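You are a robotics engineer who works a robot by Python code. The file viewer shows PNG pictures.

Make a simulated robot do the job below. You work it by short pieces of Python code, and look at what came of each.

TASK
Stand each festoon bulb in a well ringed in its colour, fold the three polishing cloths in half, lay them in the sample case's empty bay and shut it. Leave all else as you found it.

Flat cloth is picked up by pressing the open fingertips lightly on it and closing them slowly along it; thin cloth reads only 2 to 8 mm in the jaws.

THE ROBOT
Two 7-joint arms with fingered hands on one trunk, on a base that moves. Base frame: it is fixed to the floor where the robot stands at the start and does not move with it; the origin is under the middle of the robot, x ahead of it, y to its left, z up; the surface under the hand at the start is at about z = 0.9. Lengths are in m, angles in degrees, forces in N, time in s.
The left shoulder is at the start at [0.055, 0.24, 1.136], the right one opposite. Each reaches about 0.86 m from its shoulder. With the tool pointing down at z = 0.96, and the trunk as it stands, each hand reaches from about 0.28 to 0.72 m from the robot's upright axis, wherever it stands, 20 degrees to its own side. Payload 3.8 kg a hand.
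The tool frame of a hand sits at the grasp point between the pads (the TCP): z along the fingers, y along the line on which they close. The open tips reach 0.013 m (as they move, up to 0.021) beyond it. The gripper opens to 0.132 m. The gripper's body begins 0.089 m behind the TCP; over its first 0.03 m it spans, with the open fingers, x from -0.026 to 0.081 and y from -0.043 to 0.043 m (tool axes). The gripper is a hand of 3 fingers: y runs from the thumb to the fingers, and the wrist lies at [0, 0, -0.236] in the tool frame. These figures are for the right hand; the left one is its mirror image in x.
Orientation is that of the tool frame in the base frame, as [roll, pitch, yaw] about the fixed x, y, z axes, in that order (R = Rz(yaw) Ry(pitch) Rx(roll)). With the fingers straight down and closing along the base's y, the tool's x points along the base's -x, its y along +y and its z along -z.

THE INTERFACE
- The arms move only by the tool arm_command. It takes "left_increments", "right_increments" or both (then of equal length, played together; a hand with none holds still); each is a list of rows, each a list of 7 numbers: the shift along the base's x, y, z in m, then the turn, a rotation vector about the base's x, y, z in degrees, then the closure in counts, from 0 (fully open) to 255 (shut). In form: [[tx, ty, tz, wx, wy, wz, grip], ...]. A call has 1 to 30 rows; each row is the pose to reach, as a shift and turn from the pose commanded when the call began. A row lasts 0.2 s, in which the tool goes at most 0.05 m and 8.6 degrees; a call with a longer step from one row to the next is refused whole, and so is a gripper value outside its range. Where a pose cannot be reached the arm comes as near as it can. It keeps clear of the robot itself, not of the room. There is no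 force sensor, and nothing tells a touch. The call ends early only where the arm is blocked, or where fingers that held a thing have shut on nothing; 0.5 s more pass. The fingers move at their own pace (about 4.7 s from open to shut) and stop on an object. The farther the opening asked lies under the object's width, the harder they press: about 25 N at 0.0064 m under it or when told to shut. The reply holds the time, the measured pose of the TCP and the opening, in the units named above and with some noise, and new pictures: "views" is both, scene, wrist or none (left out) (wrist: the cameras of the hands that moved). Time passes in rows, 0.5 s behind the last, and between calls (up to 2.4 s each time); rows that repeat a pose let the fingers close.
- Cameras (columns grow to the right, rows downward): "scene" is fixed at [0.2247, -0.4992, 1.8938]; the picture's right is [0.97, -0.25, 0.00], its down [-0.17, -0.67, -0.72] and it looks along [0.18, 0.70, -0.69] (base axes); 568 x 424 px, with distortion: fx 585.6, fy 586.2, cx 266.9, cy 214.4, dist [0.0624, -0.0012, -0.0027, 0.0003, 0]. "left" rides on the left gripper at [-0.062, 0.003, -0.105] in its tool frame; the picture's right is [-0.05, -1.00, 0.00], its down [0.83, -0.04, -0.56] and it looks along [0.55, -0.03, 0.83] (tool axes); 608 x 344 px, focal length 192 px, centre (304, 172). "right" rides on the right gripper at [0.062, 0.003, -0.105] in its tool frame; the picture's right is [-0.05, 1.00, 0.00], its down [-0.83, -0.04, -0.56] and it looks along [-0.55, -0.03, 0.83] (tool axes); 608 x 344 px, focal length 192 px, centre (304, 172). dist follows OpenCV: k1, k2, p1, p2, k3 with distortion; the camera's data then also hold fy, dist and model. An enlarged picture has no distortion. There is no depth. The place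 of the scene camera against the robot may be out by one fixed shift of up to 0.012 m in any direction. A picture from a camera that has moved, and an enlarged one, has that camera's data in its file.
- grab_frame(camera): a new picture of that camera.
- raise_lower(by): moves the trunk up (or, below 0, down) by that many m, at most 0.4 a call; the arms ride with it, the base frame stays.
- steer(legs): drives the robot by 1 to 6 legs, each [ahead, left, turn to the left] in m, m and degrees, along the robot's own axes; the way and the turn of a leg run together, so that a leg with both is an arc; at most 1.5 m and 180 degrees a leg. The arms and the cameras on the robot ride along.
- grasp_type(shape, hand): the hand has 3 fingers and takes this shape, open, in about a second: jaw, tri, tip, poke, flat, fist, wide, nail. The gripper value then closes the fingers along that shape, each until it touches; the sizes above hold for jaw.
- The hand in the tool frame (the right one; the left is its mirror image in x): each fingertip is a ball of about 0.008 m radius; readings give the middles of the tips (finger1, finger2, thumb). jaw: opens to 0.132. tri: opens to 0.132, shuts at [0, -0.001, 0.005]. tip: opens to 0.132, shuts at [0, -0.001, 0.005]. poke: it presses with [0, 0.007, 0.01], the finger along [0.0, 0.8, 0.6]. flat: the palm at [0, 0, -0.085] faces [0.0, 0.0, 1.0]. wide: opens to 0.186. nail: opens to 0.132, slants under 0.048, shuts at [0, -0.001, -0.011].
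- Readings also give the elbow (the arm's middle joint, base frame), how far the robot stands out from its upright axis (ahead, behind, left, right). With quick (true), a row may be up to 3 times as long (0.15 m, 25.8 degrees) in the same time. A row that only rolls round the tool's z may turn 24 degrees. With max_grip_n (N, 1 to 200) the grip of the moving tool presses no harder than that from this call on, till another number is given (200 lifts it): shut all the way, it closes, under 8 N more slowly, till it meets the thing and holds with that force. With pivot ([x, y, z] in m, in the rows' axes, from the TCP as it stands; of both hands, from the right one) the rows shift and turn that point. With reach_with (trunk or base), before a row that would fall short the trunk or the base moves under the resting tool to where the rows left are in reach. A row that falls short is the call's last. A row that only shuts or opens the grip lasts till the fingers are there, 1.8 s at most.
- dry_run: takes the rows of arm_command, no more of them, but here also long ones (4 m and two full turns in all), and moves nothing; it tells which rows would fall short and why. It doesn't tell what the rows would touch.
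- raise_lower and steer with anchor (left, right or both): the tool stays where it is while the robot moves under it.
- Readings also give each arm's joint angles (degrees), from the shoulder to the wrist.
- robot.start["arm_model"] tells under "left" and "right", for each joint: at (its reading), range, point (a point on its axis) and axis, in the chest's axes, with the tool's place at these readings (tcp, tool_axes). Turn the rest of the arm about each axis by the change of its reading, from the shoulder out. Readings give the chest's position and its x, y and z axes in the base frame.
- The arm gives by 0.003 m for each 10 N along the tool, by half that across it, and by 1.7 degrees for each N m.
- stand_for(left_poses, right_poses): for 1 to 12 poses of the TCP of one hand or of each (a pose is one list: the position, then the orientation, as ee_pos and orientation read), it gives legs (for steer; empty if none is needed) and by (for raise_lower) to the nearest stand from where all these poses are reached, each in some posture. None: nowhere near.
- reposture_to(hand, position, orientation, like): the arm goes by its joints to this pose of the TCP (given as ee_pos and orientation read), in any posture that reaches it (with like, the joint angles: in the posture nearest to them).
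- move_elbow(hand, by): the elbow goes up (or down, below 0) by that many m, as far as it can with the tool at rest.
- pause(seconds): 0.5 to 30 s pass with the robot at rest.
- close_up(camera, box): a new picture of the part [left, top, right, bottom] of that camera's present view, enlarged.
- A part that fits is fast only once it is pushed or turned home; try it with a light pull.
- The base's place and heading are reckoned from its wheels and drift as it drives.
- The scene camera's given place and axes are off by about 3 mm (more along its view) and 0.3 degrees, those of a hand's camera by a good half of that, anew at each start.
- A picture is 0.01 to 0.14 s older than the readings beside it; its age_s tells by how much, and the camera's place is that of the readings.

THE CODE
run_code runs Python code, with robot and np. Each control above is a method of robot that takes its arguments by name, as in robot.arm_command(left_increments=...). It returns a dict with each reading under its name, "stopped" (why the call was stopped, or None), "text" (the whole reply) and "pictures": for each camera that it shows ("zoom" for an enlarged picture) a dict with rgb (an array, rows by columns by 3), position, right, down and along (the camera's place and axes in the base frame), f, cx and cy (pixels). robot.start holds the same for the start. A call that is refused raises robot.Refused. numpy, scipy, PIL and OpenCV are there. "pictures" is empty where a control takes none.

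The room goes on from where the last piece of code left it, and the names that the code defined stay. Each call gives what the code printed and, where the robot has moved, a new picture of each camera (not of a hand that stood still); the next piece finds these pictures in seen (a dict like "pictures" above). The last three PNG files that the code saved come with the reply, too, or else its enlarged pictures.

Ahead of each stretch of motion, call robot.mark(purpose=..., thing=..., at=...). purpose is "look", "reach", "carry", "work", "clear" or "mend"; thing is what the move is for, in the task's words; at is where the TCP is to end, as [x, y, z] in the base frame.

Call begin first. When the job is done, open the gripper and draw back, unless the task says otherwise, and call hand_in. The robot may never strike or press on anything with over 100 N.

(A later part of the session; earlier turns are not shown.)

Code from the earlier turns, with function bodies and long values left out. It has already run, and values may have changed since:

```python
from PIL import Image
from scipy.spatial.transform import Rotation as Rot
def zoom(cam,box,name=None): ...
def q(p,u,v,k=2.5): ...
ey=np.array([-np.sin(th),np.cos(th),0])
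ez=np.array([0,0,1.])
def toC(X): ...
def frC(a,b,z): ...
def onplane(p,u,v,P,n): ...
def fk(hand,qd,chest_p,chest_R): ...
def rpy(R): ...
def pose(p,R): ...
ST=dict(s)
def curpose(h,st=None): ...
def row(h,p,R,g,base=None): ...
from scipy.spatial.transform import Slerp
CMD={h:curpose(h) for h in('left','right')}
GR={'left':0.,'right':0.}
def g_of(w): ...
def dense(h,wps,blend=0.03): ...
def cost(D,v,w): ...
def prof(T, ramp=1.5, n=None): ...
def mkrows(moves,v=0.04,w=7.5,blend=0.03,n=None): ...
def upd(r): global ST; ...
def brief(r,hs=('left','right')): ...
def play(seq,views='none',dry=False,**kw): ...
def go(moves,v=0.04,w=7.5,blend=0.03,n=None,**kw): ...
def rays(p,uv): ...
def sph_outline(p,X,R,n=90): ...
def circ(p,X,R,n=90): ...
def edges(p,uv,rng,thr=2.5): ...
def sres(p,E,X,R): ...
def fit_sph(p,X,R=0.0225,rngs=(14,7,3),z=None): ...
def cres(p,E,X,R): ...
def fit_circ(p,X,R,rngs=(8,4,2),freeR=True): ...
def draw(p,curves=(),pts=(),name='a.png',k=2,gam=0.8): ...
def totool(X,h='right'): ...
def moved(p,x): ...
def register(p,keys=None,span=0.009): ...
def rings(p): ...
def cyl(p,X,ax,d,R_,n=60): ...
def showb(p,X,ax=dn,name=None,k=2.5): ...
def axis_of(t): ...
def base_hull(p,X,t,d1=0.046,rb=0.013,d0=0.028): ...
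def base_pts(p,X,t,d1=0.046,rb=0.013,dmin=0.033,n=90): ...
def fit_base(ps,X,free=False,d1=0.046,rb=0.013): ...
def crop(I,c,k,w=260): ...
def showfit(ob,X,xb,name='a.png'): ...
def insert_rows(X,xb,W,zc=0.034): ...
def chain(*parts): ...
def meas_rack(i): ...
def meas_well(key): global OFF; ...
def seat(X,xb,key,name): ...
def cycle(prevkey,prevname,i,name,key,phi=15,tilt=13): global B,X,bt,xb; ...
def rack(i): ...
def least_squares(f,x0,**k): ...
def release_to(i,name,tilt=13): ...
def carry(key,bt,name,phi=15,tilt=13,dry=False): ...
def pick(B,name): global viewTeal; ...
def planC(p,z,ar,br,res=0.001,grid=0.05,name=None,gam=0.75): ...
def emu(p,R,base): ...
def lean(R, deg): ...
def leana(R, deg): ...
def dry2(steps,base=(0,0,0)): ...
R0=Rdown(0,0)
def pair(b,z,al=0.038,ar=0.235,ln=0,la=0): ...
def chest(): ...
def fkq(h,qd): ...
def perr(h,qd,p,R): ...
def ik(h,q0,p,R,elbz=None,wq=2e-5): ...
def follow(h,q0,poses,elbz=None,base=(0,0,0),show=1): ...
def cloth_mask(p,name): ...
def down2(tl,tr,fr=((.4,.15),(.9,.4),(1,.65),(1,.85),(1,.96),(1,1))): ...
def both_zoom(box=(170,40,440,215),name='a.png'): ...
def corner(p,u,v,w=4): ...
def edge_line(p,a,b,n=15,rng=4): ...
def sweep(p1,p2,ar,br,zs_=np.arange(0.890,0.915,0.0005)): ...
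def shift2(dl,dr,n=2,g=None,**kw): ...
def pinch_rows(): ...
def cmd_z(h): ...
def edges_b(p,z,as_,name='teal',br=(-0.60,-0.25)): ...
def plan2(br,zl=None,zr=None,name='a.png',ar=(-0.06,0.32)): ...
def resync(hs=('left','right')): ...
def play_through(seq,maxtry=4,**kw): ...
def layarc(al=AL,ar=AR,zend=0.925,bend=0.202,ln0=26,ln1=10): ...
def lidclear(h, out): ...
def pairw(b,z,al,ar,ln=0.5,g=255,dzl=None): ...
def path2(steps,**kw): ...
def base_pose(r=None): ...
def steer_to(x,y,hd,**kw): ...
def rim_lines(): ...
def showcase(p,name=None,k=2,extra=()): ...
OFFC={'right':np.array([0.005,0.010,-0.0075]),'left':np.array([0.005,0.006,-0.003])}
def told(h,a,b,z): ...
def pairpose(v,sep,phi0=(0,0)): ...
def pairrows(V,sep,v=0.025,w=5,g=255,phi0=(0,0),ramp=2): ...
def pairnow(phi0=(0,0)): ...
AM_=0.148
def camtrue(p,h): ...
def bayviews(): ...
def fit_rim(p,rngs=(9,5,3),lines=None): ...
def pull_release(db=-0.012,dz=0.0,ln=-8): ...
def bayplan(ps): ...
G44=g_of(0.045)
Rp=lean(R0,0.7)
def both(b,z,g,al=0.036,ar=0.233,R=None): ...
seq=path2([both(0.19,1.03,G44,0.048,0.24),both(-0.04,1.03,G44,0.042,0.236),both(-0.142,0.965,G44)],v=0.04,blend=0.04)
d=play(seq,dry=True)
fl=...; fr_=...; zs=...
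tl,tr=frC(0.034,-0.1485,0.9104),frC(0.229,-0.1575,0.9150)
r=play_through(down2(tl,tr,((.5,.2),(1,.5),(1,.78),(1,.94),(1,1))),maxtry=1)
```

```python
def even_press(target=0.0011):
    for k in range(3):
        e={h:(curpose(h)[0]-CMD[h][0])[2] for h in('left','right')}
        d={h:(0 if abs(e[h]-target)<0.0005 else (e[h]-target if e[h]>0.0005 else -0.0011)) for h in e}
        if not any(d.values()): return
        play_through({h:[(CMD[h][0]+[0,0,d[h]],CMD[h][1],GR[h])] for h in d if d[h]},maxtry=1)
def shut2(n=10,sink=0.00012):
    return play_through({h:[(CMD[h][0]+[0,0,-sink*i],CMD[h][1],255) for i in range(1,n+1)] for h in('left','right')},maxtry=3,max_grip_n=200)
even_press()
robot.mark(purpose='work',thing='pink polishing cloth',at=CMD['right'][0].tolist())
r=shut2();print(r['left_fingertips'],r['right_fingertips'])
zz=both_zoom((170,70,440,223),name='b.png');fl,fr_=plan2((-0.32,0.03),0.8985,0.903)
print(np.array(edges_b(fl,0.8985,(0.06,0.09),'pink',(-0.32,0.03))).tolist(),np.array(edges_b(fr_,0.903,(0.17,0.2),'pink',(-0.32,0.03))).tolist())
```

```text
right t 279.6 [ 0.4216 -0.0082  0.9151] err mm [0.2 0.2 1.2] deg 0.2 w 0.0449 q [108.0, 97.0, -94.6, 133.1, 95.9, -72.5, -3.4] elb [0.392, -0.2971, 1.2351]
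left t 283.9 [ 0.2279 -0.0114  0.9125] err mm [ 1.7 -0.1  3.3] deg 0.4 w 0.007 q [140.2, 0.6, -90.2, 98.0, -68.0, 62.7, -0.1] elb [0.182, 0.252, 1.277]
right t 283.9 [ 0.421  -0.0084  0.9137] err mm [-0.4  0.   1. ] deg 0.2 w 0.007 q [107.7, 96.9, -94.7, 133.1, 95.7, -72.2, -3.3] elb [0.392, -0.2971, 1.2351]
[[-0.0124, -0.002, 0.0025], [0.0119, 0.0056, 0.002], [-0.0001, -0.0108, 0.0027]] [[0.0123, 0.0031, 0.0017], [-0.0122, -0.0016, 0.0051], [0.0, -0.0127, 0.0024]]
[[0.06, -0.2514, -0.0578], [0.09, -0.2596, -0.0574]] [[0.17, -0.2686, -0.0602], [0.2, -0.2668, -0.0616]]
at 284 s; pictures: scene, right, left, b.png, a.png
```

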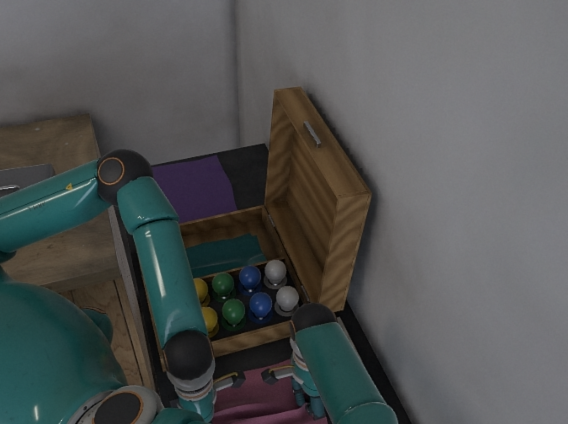

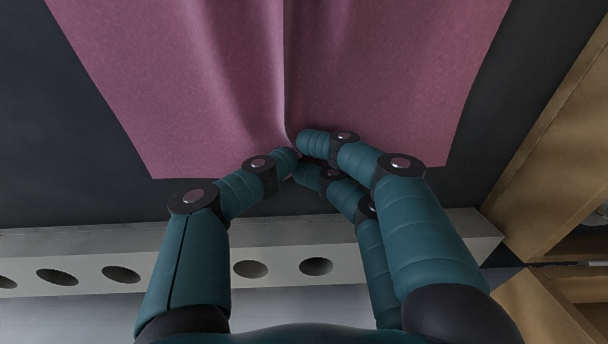

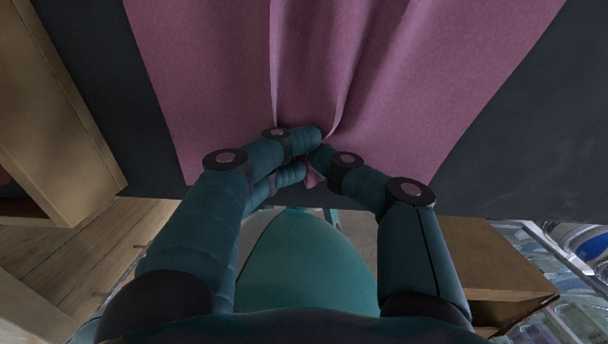

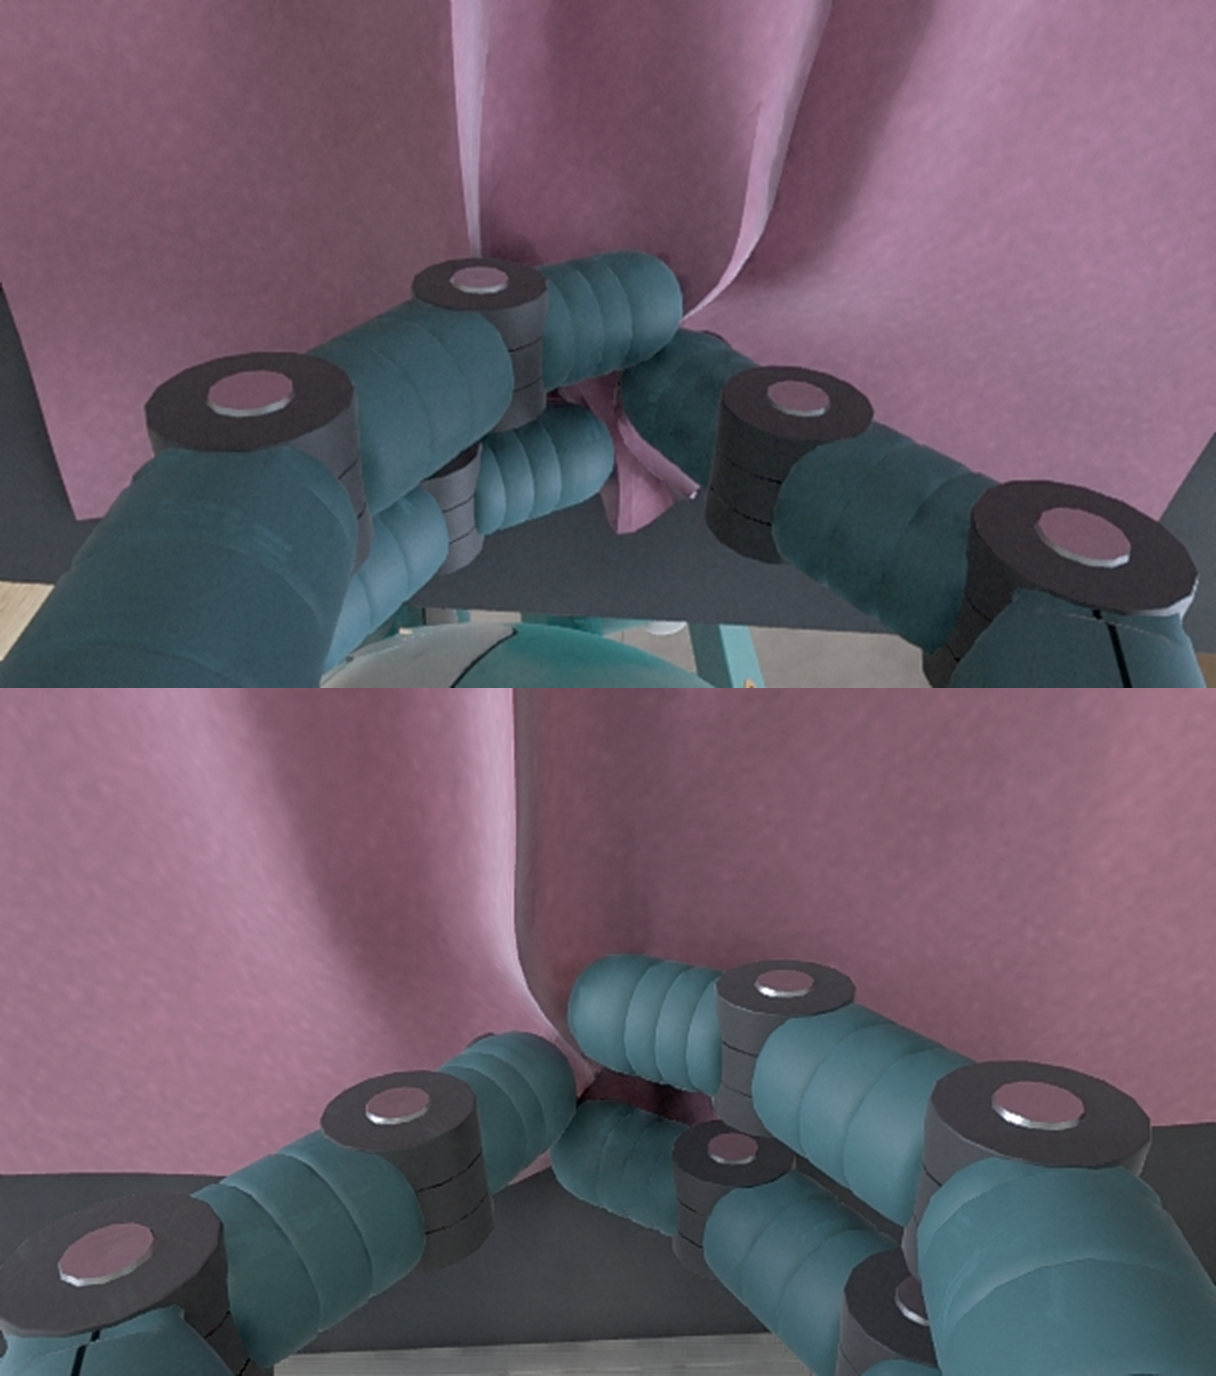

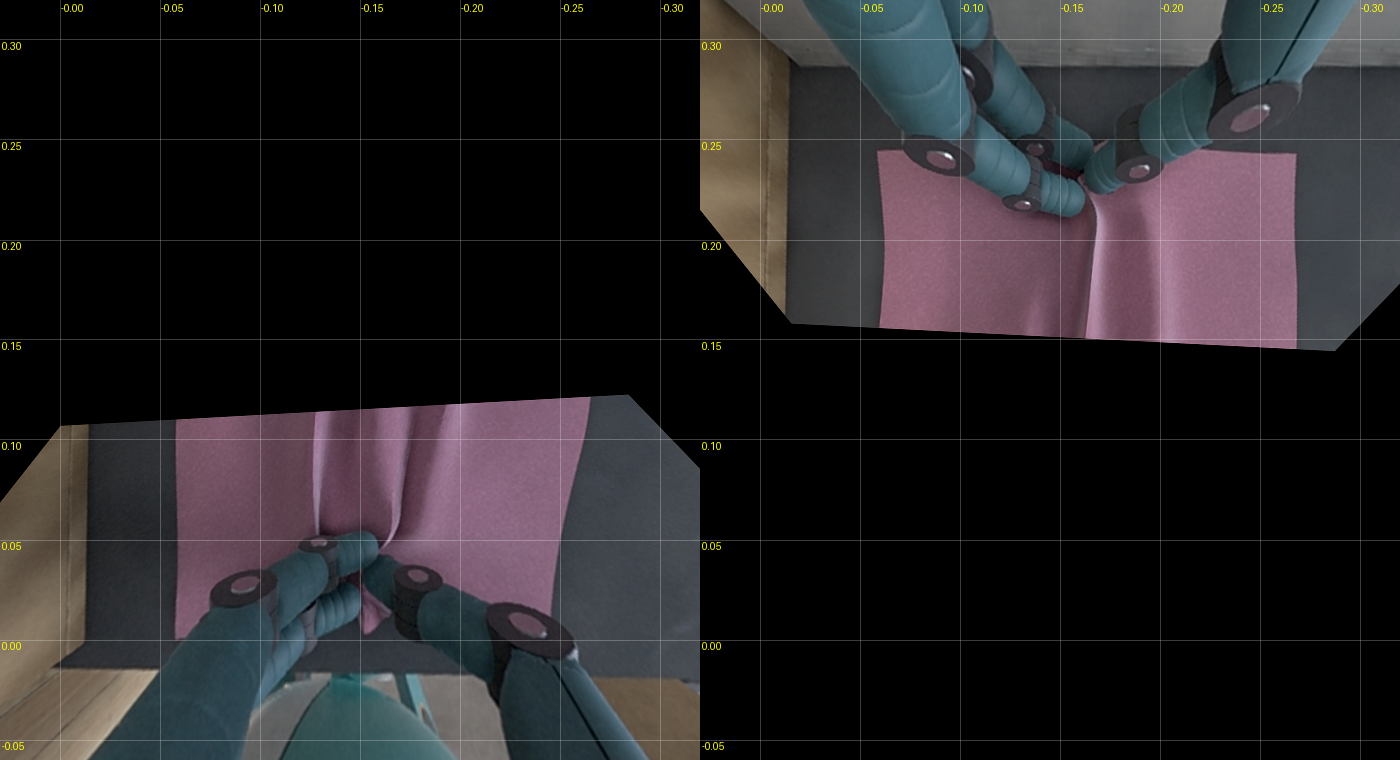

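```python
import inspect
robot.mark(purpose='work',thing='pink polishing cloth',at=(CMD['right'][0]+[0,0,.055]).tolist())
seq={h:[(CMD[h][0]+[0,0,dz],CMD[h][1],255) for dz in(.003,.008,.015,.025,.036,.047,.055)] for h in('left','right')}
r=play_through(seq,maxtry=2)
print(pairnow())
o=both_zoom(box=(120,20,490,260))
zs=zoom('scene',[150,230,420,424]);draw(zs,name='c.png',k=2.5,gam=.6)
```

```text
left t 285.6 [ 0.2276 -0.0116  0.9637] err mm [ 1.4 -0.3 -0.5] deg 0.3 w 0.004 q [143.0, 4.1, -84.9, 97.6, -63.7, 68.2, -2.0] elb [0.1719, 0.2619, 1.301]
right t 285.6 [ 0.4205 -0.0092  0.9678] err mm [-0.9 -0.8  0.1] deg 0.1 w 0.0068 q [112.8, 99.5, -89.4, 132.2, 103.9, -79.8, -5.5] elb [0.3809, -0.3051, 1.2462]
([np.float64(0.13449999999999998), np.float64(-0.14250000000000002), np.float64(0.96245), np.float64(-1.7445098415889049), np.float64(0.7)], np.float64(0.19709134937891107))
at 287 s; pictures: scene, right, left, a.png, c.png
```

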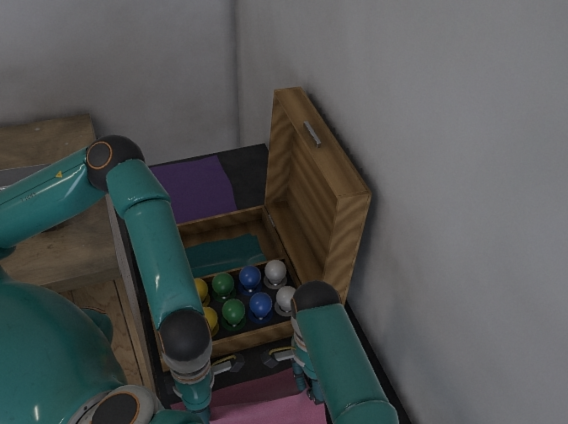

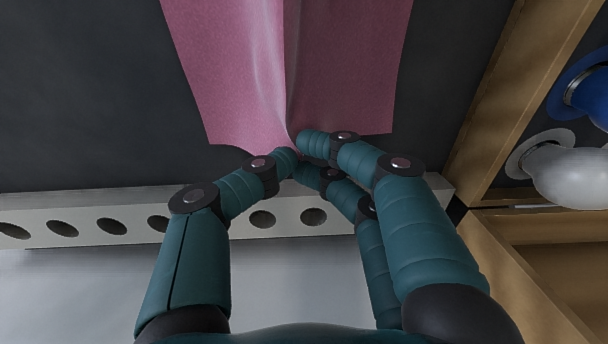

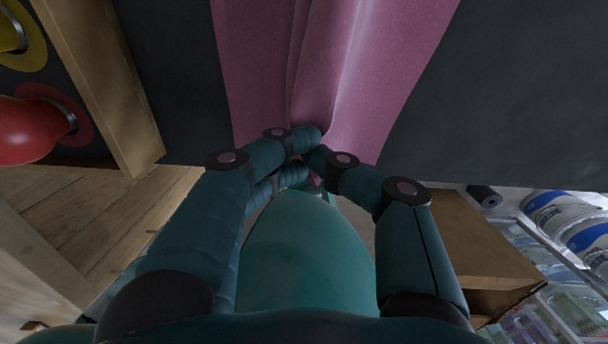

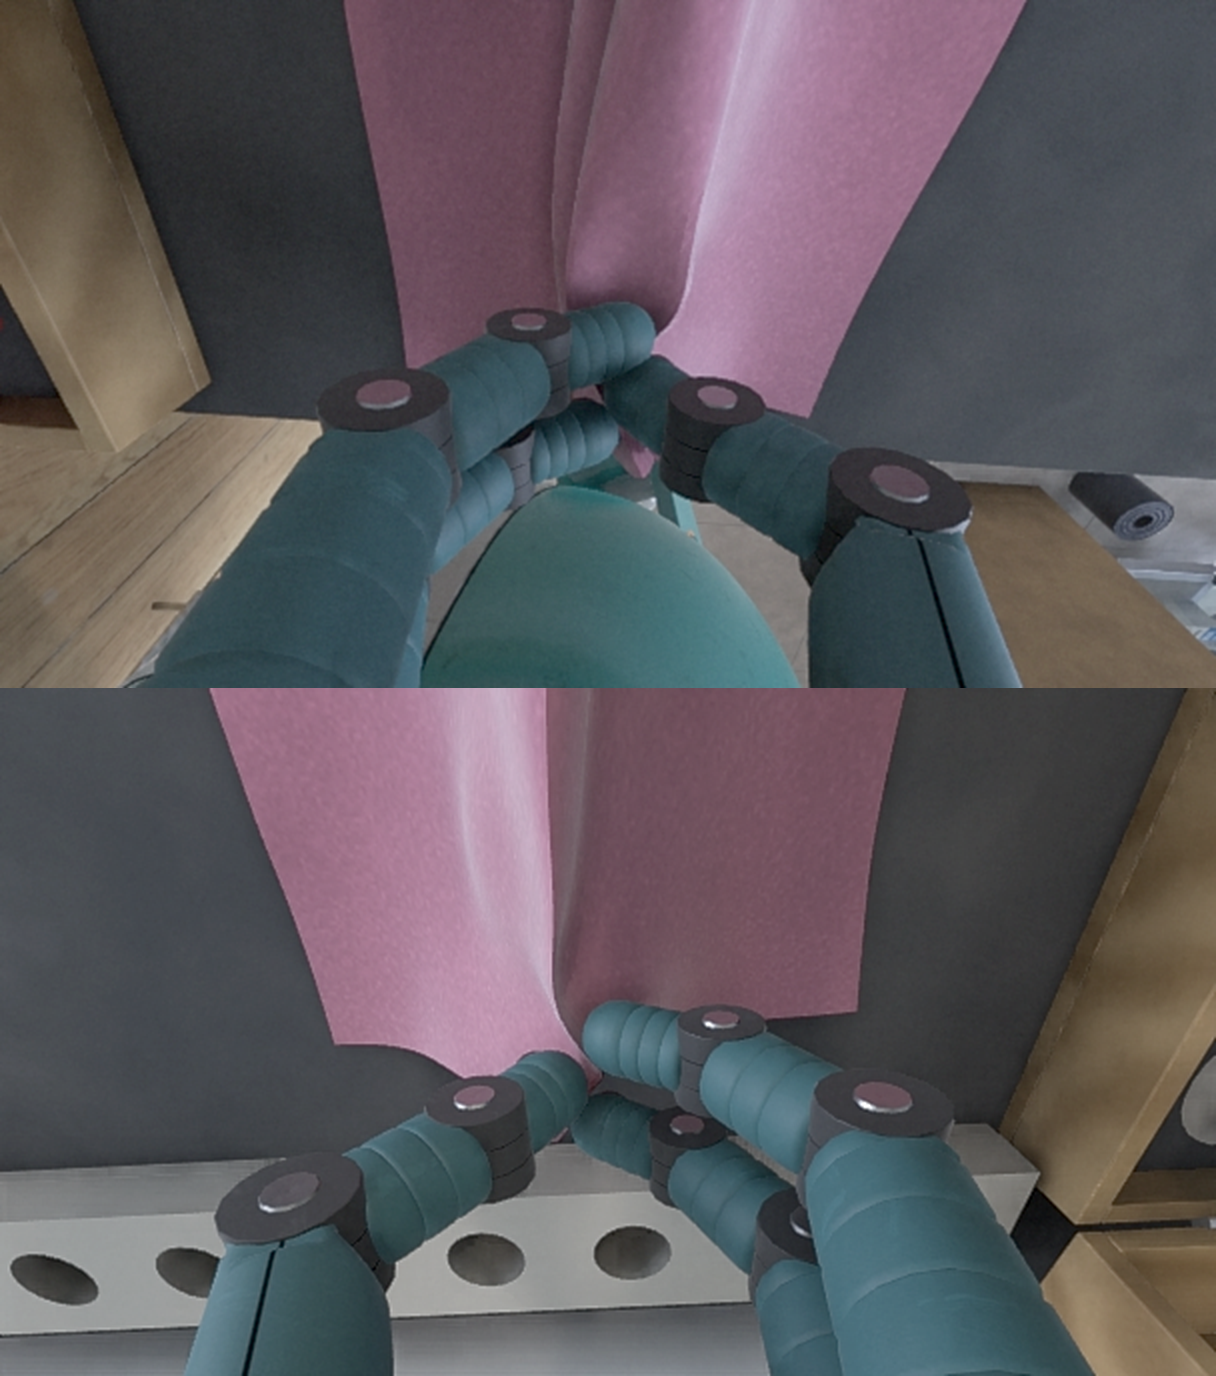

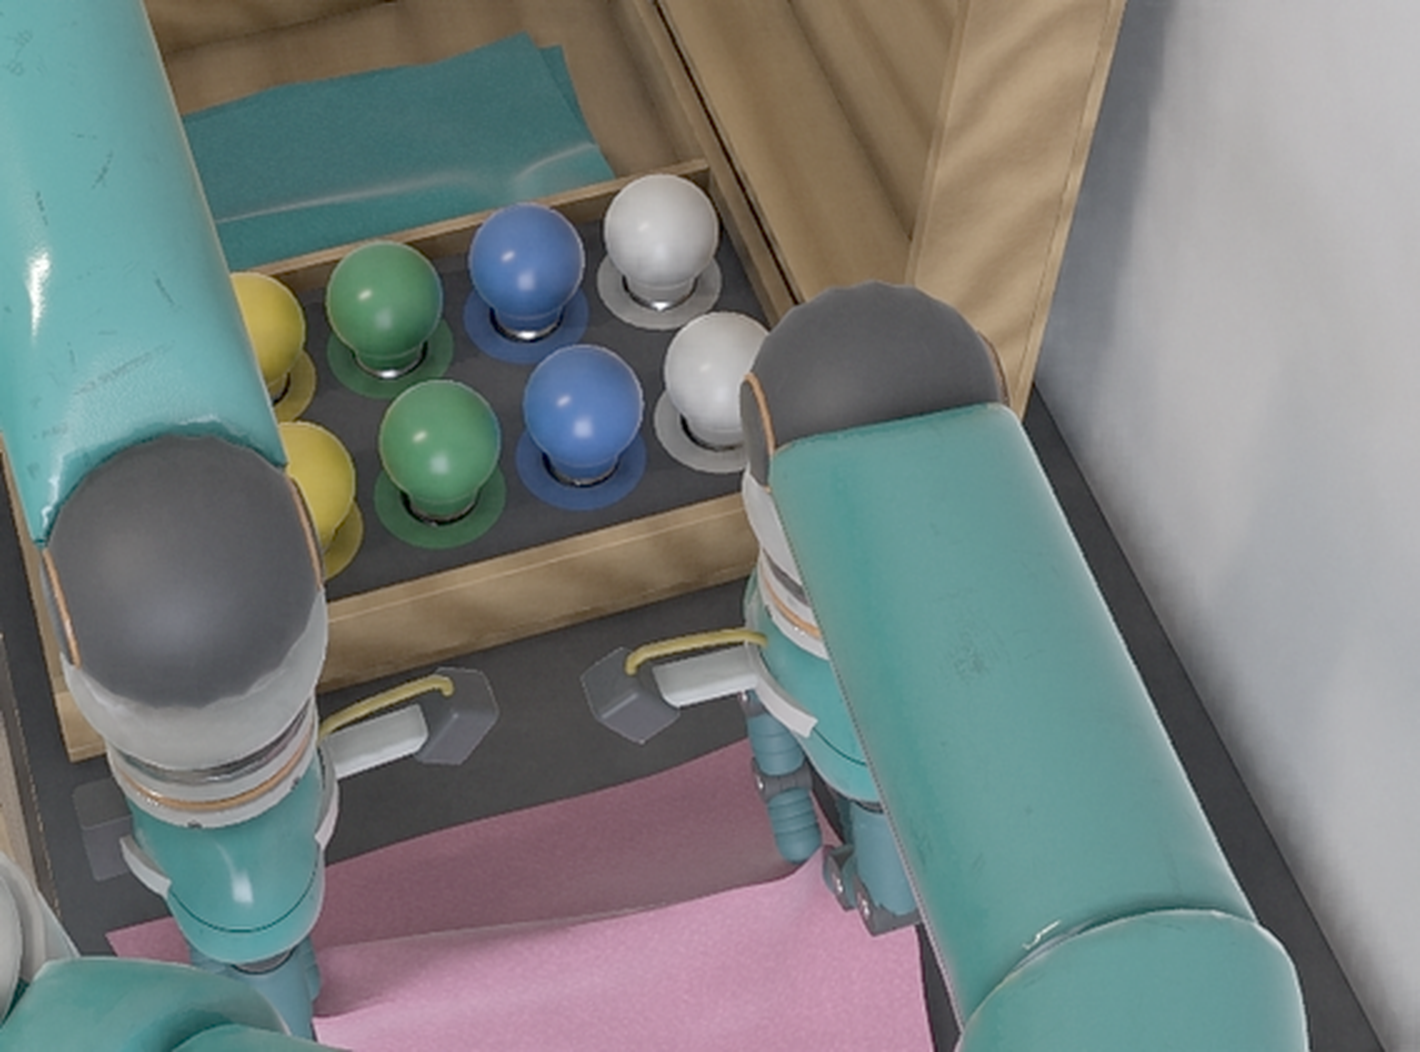

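```python
v0,sep0=pairnow();print(v0,sep0)
Vup=[v0,[0.135,-0.1425,1.02,-1.5,0.7],[0.136,-0.135,1.09,-0.5,1.5],[0.137,-0.11,1.13,0,3]]
s1=pairrows(Vup,sep=0.197,v=0.02,w=4)
print(len(s1['left']))
sv=dict(CMD)
for h in s1: CMD[h]=s1[h][-1][:2]
v1,_=pairnow()
s2=pairrows([v1,[0.137,0.0,1.135,0,8],[AM_-0.01,0.24,1.128,0,20],[AM_,0.35,1.10,0,29],[AM_,0.368,1.05,0,28]],sep=0.197,v=0.028,w=5)
CMD.update(sv)
print(len(s2['left']))
for h in('left','right'):
    q0=ST[h+'_joint_angles'] if h+'_joint_angles' in ST else None
    print([k for k in ST.keys()][:60]) if q0 is None and h=='left' else None
```

```text
[np.float64(0.13449999999999998), np.float64(-0.14250000000000002), np.float64(0.96245), np.float64(-1.7445098415889049), np.float64(0.7)] 0.19709134937891107
11
21
['stopped', 'text', 'time', 'left_ee_pos', 'left_orientation', 'left_gripper_width', 'left_shape', 'left_fingertips', 'left_joint angles', 'left_elbow', 'right_ee_pos', 'right_orientation', 'right_gripper_width', 'right_shape', 'right_fingertips', 'right_joint angles', 'right_elbow', 'trunk travel left (down, up)', 'robot x, y, heading', 'stands out', 'chest position', 'chest axes', 'arm_model', "left joints allow a turn about the tool's z of", "right joints allow a turn about the tool's z of", 'stopped in row 2 (right hand)', 'stopped in row 3 (left hand)']
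at 287 s; pictures: none, as the robot has not moved
```

```python
for h in('left','right'):
    out=follow(h,ST[h+'_joint angles'],s1[h]+s2[h],show=6);print(h,'lid',lidclear(h,out))
robot.mark(purpose='work',thing='pink polishing cloth',at=s1['right'][-1][0].tolist())
r=play_through(s1,maxtry=2)
zs=zoom('scene',[150,230,420,424]);draw(zs,name='c.png',k=2.5,gam=.6)
o=both_zoom(box=(120,20,490,260))
```

```text
l 0 [ 0.23 -0.01  0.97] [143.   4. -84.  98. -63.  69.  -2.] elb [0.17 0.26 1.3 ] err 0.0
l 6 [ 0.23 -0.01  1.08] [150.  10. -75.  91. -54.  82.  -8.] elb [0.14 0.27 1.35] err 0.0
l 12 [0.23 0.05 1.13] [151.  19. -73.  92. -51.  90. -12.] elb [0.13 0.31 1.37] err 0.0
l 18 [0.22 0.21 1.14] [144.  40. -76. 108. -55.  97. -20.] elb [0.08 0.43 1.37] err 0.0
l 24 [0.21 0.37 1.13] [138.  59. -81. 115. -66. 105. -35.] elb [0.01 0.51 1.34] err 0.0
l 30 [0.21 0.49 1.06] [128.  69. -90. 119. -86. 102. -47.] elb [-0.03  0.56  1.3 ] err 0.0
l 31 [0.21 0.5  1.05] [127.  69. -90. 119. -87. 101. -46.] elb [-0.03  0.56  1.29] err 0.0
left lid 0.282
r 0 [ 0.42 -0.01  0.97] [113.  99. -89. 132. 105. -80.  -6.] elb [ 0.38 -0.31  1.25] err 0.0
r 6 [ 0.42 -0.    1.09] [125.  98. -81. 123. 118. -96.  -7.] elb [ 0.38 -0.3   1.27] err 0.0
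r 12 [0.42 0.05 1.14] [130.  88. -78. 114. 122. -99.  -3.] elb [ 0.4  -0.25  1.29] err 0.0
r 18 [0.41 0.22 1.14] [130.  65. -79.  98. 118. -88.   3.] elb [ 0.42 -0.12  1.31] err 0.0
r 24 [0.4  0.38 1.13] [129.  42. -79.  74. 113. -79.   1.] elb [0.4  0.01 1.29] err 0.0
r 30 [0.4  0.5  1.06] [123.  23. -80.  50. 109. -67.  -7.] elb [0.37 0.1  1.24] err 0.0
r 31 [0.4  0.5  1.06] [123.  22. -81.  50. 108. -67.  -7.] elb [0.37 0.1  1.23] err 0.0
right lid 0.088
left t 289.6 [0.2288 0.0181 1.1304] err mm [ 1.8 -0.2 -0.6] deg 0.6 w 0.0037 q [152.1, 15.3, -73.2, 89.1, -50.2, 88.1, -11.4] elb [0.128, 0.2891, 1.37]
right t 289.6 [0.4209 0.0272 1.1354] err mm [-0.9  0.  -0.6] deg 0.4 w 0.0066 q [130.5, 92.3, -79.2, 115.6, 122.4, -100.5, -5.2] elb [0.3879, -0.27, 1.288]
at 291 s; pictures: scene, right, left, c.png, a.png
```

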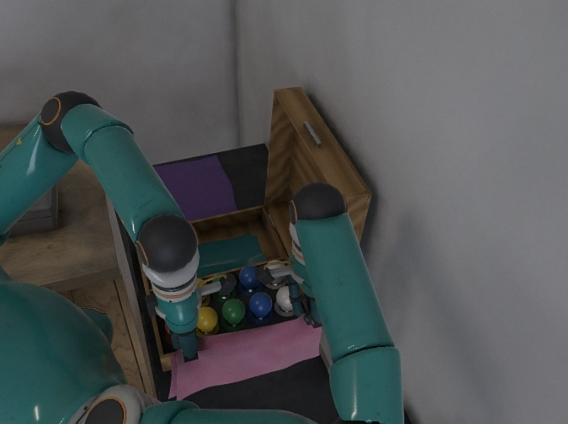

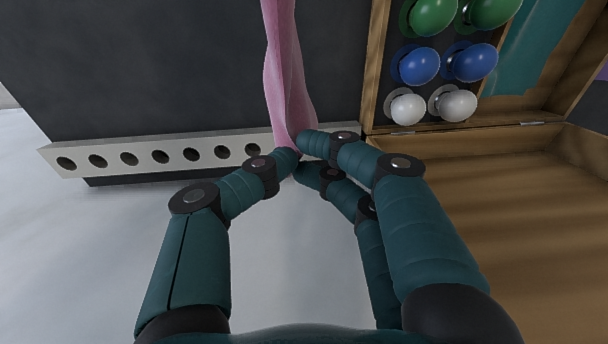

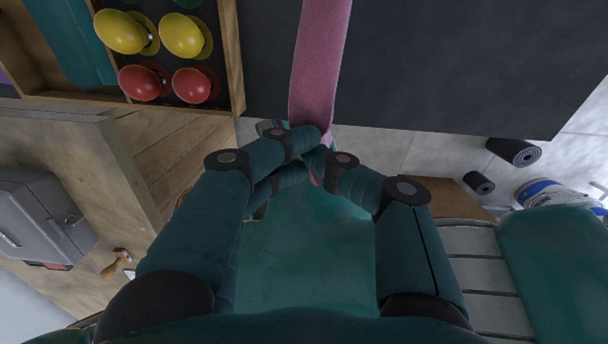

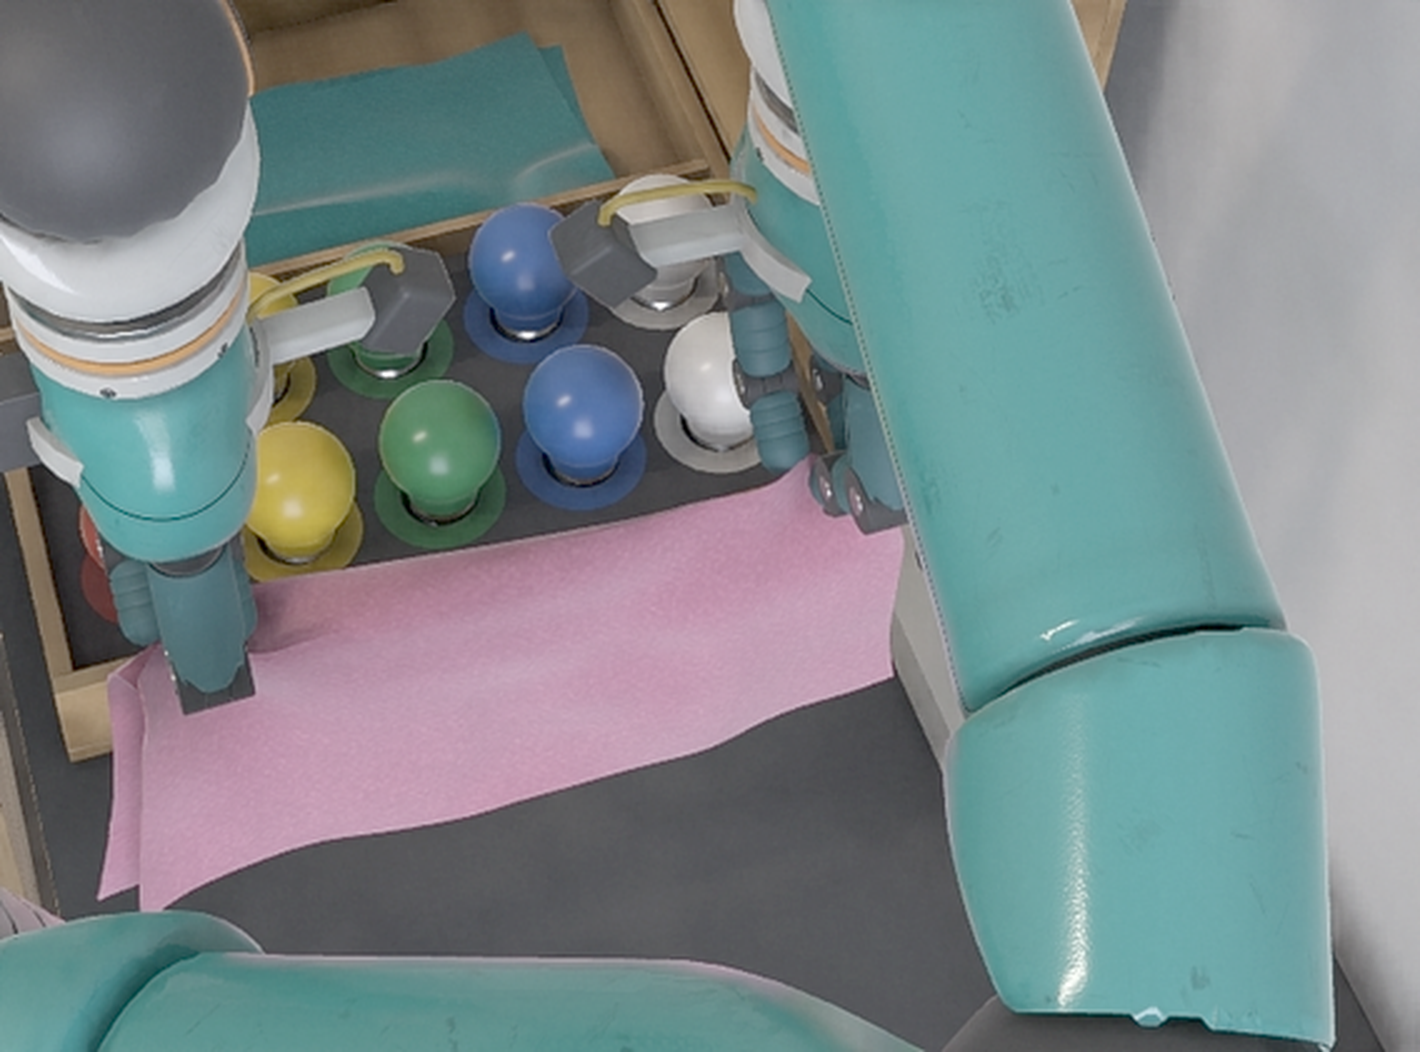

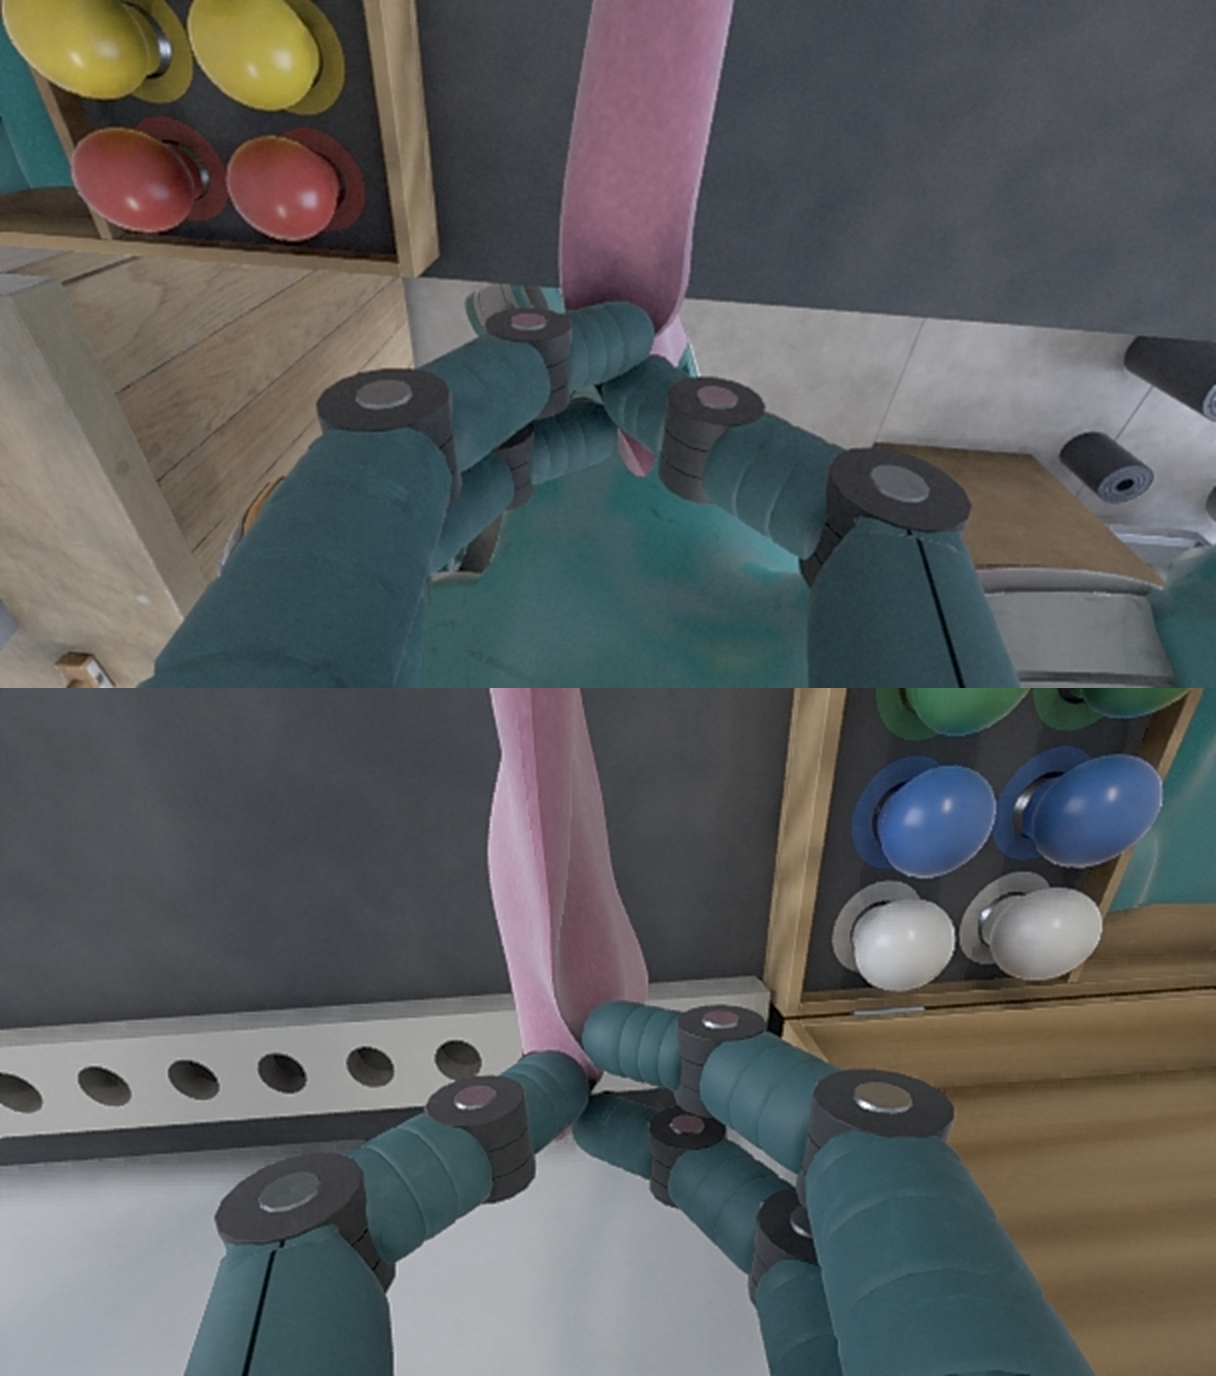

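```python
vv,_=pairnow();print(vv)
for uv in[(140,912),(98,898),(893,678),(108,675),(905,530),(560,550),(560,780)]:
    u=(uv[0]/2.5,uv[1]/2.5)
    for b in(-0.12,-0.105):
        try: print(uv,b,toC(onplane(zs,u,frC(0,b,0),ey)).round(3))
        except Exception as e: print(e)
```

```text
[np.float64(0.13699999999999998), np.float64(-0.10999999999999999), np.float64(1.13), np.float64(4.036236905410554e-15), np.float64(3.0)]
onplane() missing 1 required positional argument: 'n'
onplane() missing 1 required positional argument: 'n'
onplane() missing 1 required positional argument: 'n'
onplane() missing 1 required positional argument: 'n'
onplane() missing 1 required positional argument: 'n'
onplane() missing 1 required positional argument: 'n'
onplane() missing 1 required positional argument: 'n'
onplane() missing 1 required positional argument: 'n'
onplane() missing 1 required positional argument: 'n'
onplane() missing 1 required positional argument: 'n'
onplane() missing 1 required positional argument: 'n'
onplane() missing 1 required positional argument: 'n'
onplane() missing 1 required positional argument: 'n'
onplane() missing 1 required positional argument: 'n'
at 291 s; pictures: none, as the robot has not moved
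```

```python
for uv in[(140,912),(98,898),(893,678),(108,675),(905,530),(560,550),(560,785)]:
    print(uv,[toC(onplane(*q(zs,*uv),frC(0,b,0),ey)).round(3) for b in(-0.125,-0.11,-0.095)])
```

```text
(140, 912) [array([ 0.01 , -0.125,  0.993]), array([ 0.01 , -0.11 ,  0.967]), array([ 0.01 , -0.095,  0.94 ])]
(98, 898) [array([-0.002, -0.125,  1.009]), array([-0.002, -0.11 ,  0.983]), array([-0.002, -0.095,  0.957])]
(893, 678) [array([ 0.265, -0.125,  1.004]), array([ 0.272, -0.11 ,  0.978]), array([ 0.28 , -0.095,  0.952])]
(108, 675) [array([ 0.015, -0.125,  1.126]), array([ 0.015, -0.11 ,  1.104]), array([ 0.016, -0.095,  1.081])]
(905, 530) [array([ 0.263, -0.125,  1.089]), array([ 0.271, -0.11 ,  1.065]), array([ 0.278, -0.095,  1.041])]
(560, 550) [array([ 0.151, -0.125,  1.128]), array([ 0.155, -0.11 ,  1.105]), array([ 0.159, -0.095,  1.083])]
(560, 785) [array([ 0.149, -0.125,  0.997]), array([ 0.153, -0.11 ,  0.971]), array([ 0.157, -0.095,  0.944])]
at 291 s; pictures: none, as the robot has not moved
```

```python
v1,_=pairnow();AM_=0.155
s2=pairrows([v1,[0.137,-0.04,1.147,0,6],[0.139,0.10,1.147,0,13],[AM_-0.008,0.25,1.14,0,21],[AM_,0.35,1.105,0,29],[AM_,0.368,1.055,0,28]],sep=0.197,v=0.028,w=5)
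print(len(s2['left']))
out=follow('right',ST['right_joint angles'],s2['right'],show=0);print('lid',lidclear('right',out))
robot.mark(purpose='carry',thing='pink polishing cloth',at=told('right',AM_+0.0985,0.215,0.932).tolist())
r=play_through(s2,maxtry=2)
zs,fl,fr_=bayviews()
```

```text
21
lid 0.082
stop: stopped in row 14 (left hand): the held thing left the tool; the commanded pose is now the measured one 0.0 0.0051
left t 297.1 [0.2162 0.4965 1.0565] err mm [ 0.3 -0.   0.5] deg 0.3 w 0.0 q [133.8, 67.8, -98.1, 117.3, -85.1, 96.9, -47.7] elb [-0.0249, 0.545, 1.314]
right t 297.1 [0.4111 0.5062 1.0614] err mm [0.4 0.8 0.4] deg 0.2 w 0.0048 q [122.6, 21.1, -80.4, 46.4, 109.2, -67.7, -9.5] elb [0.362, 0.103, 1.234]
at 298 s; pictures: scene, right, left, c.png, b.png
```

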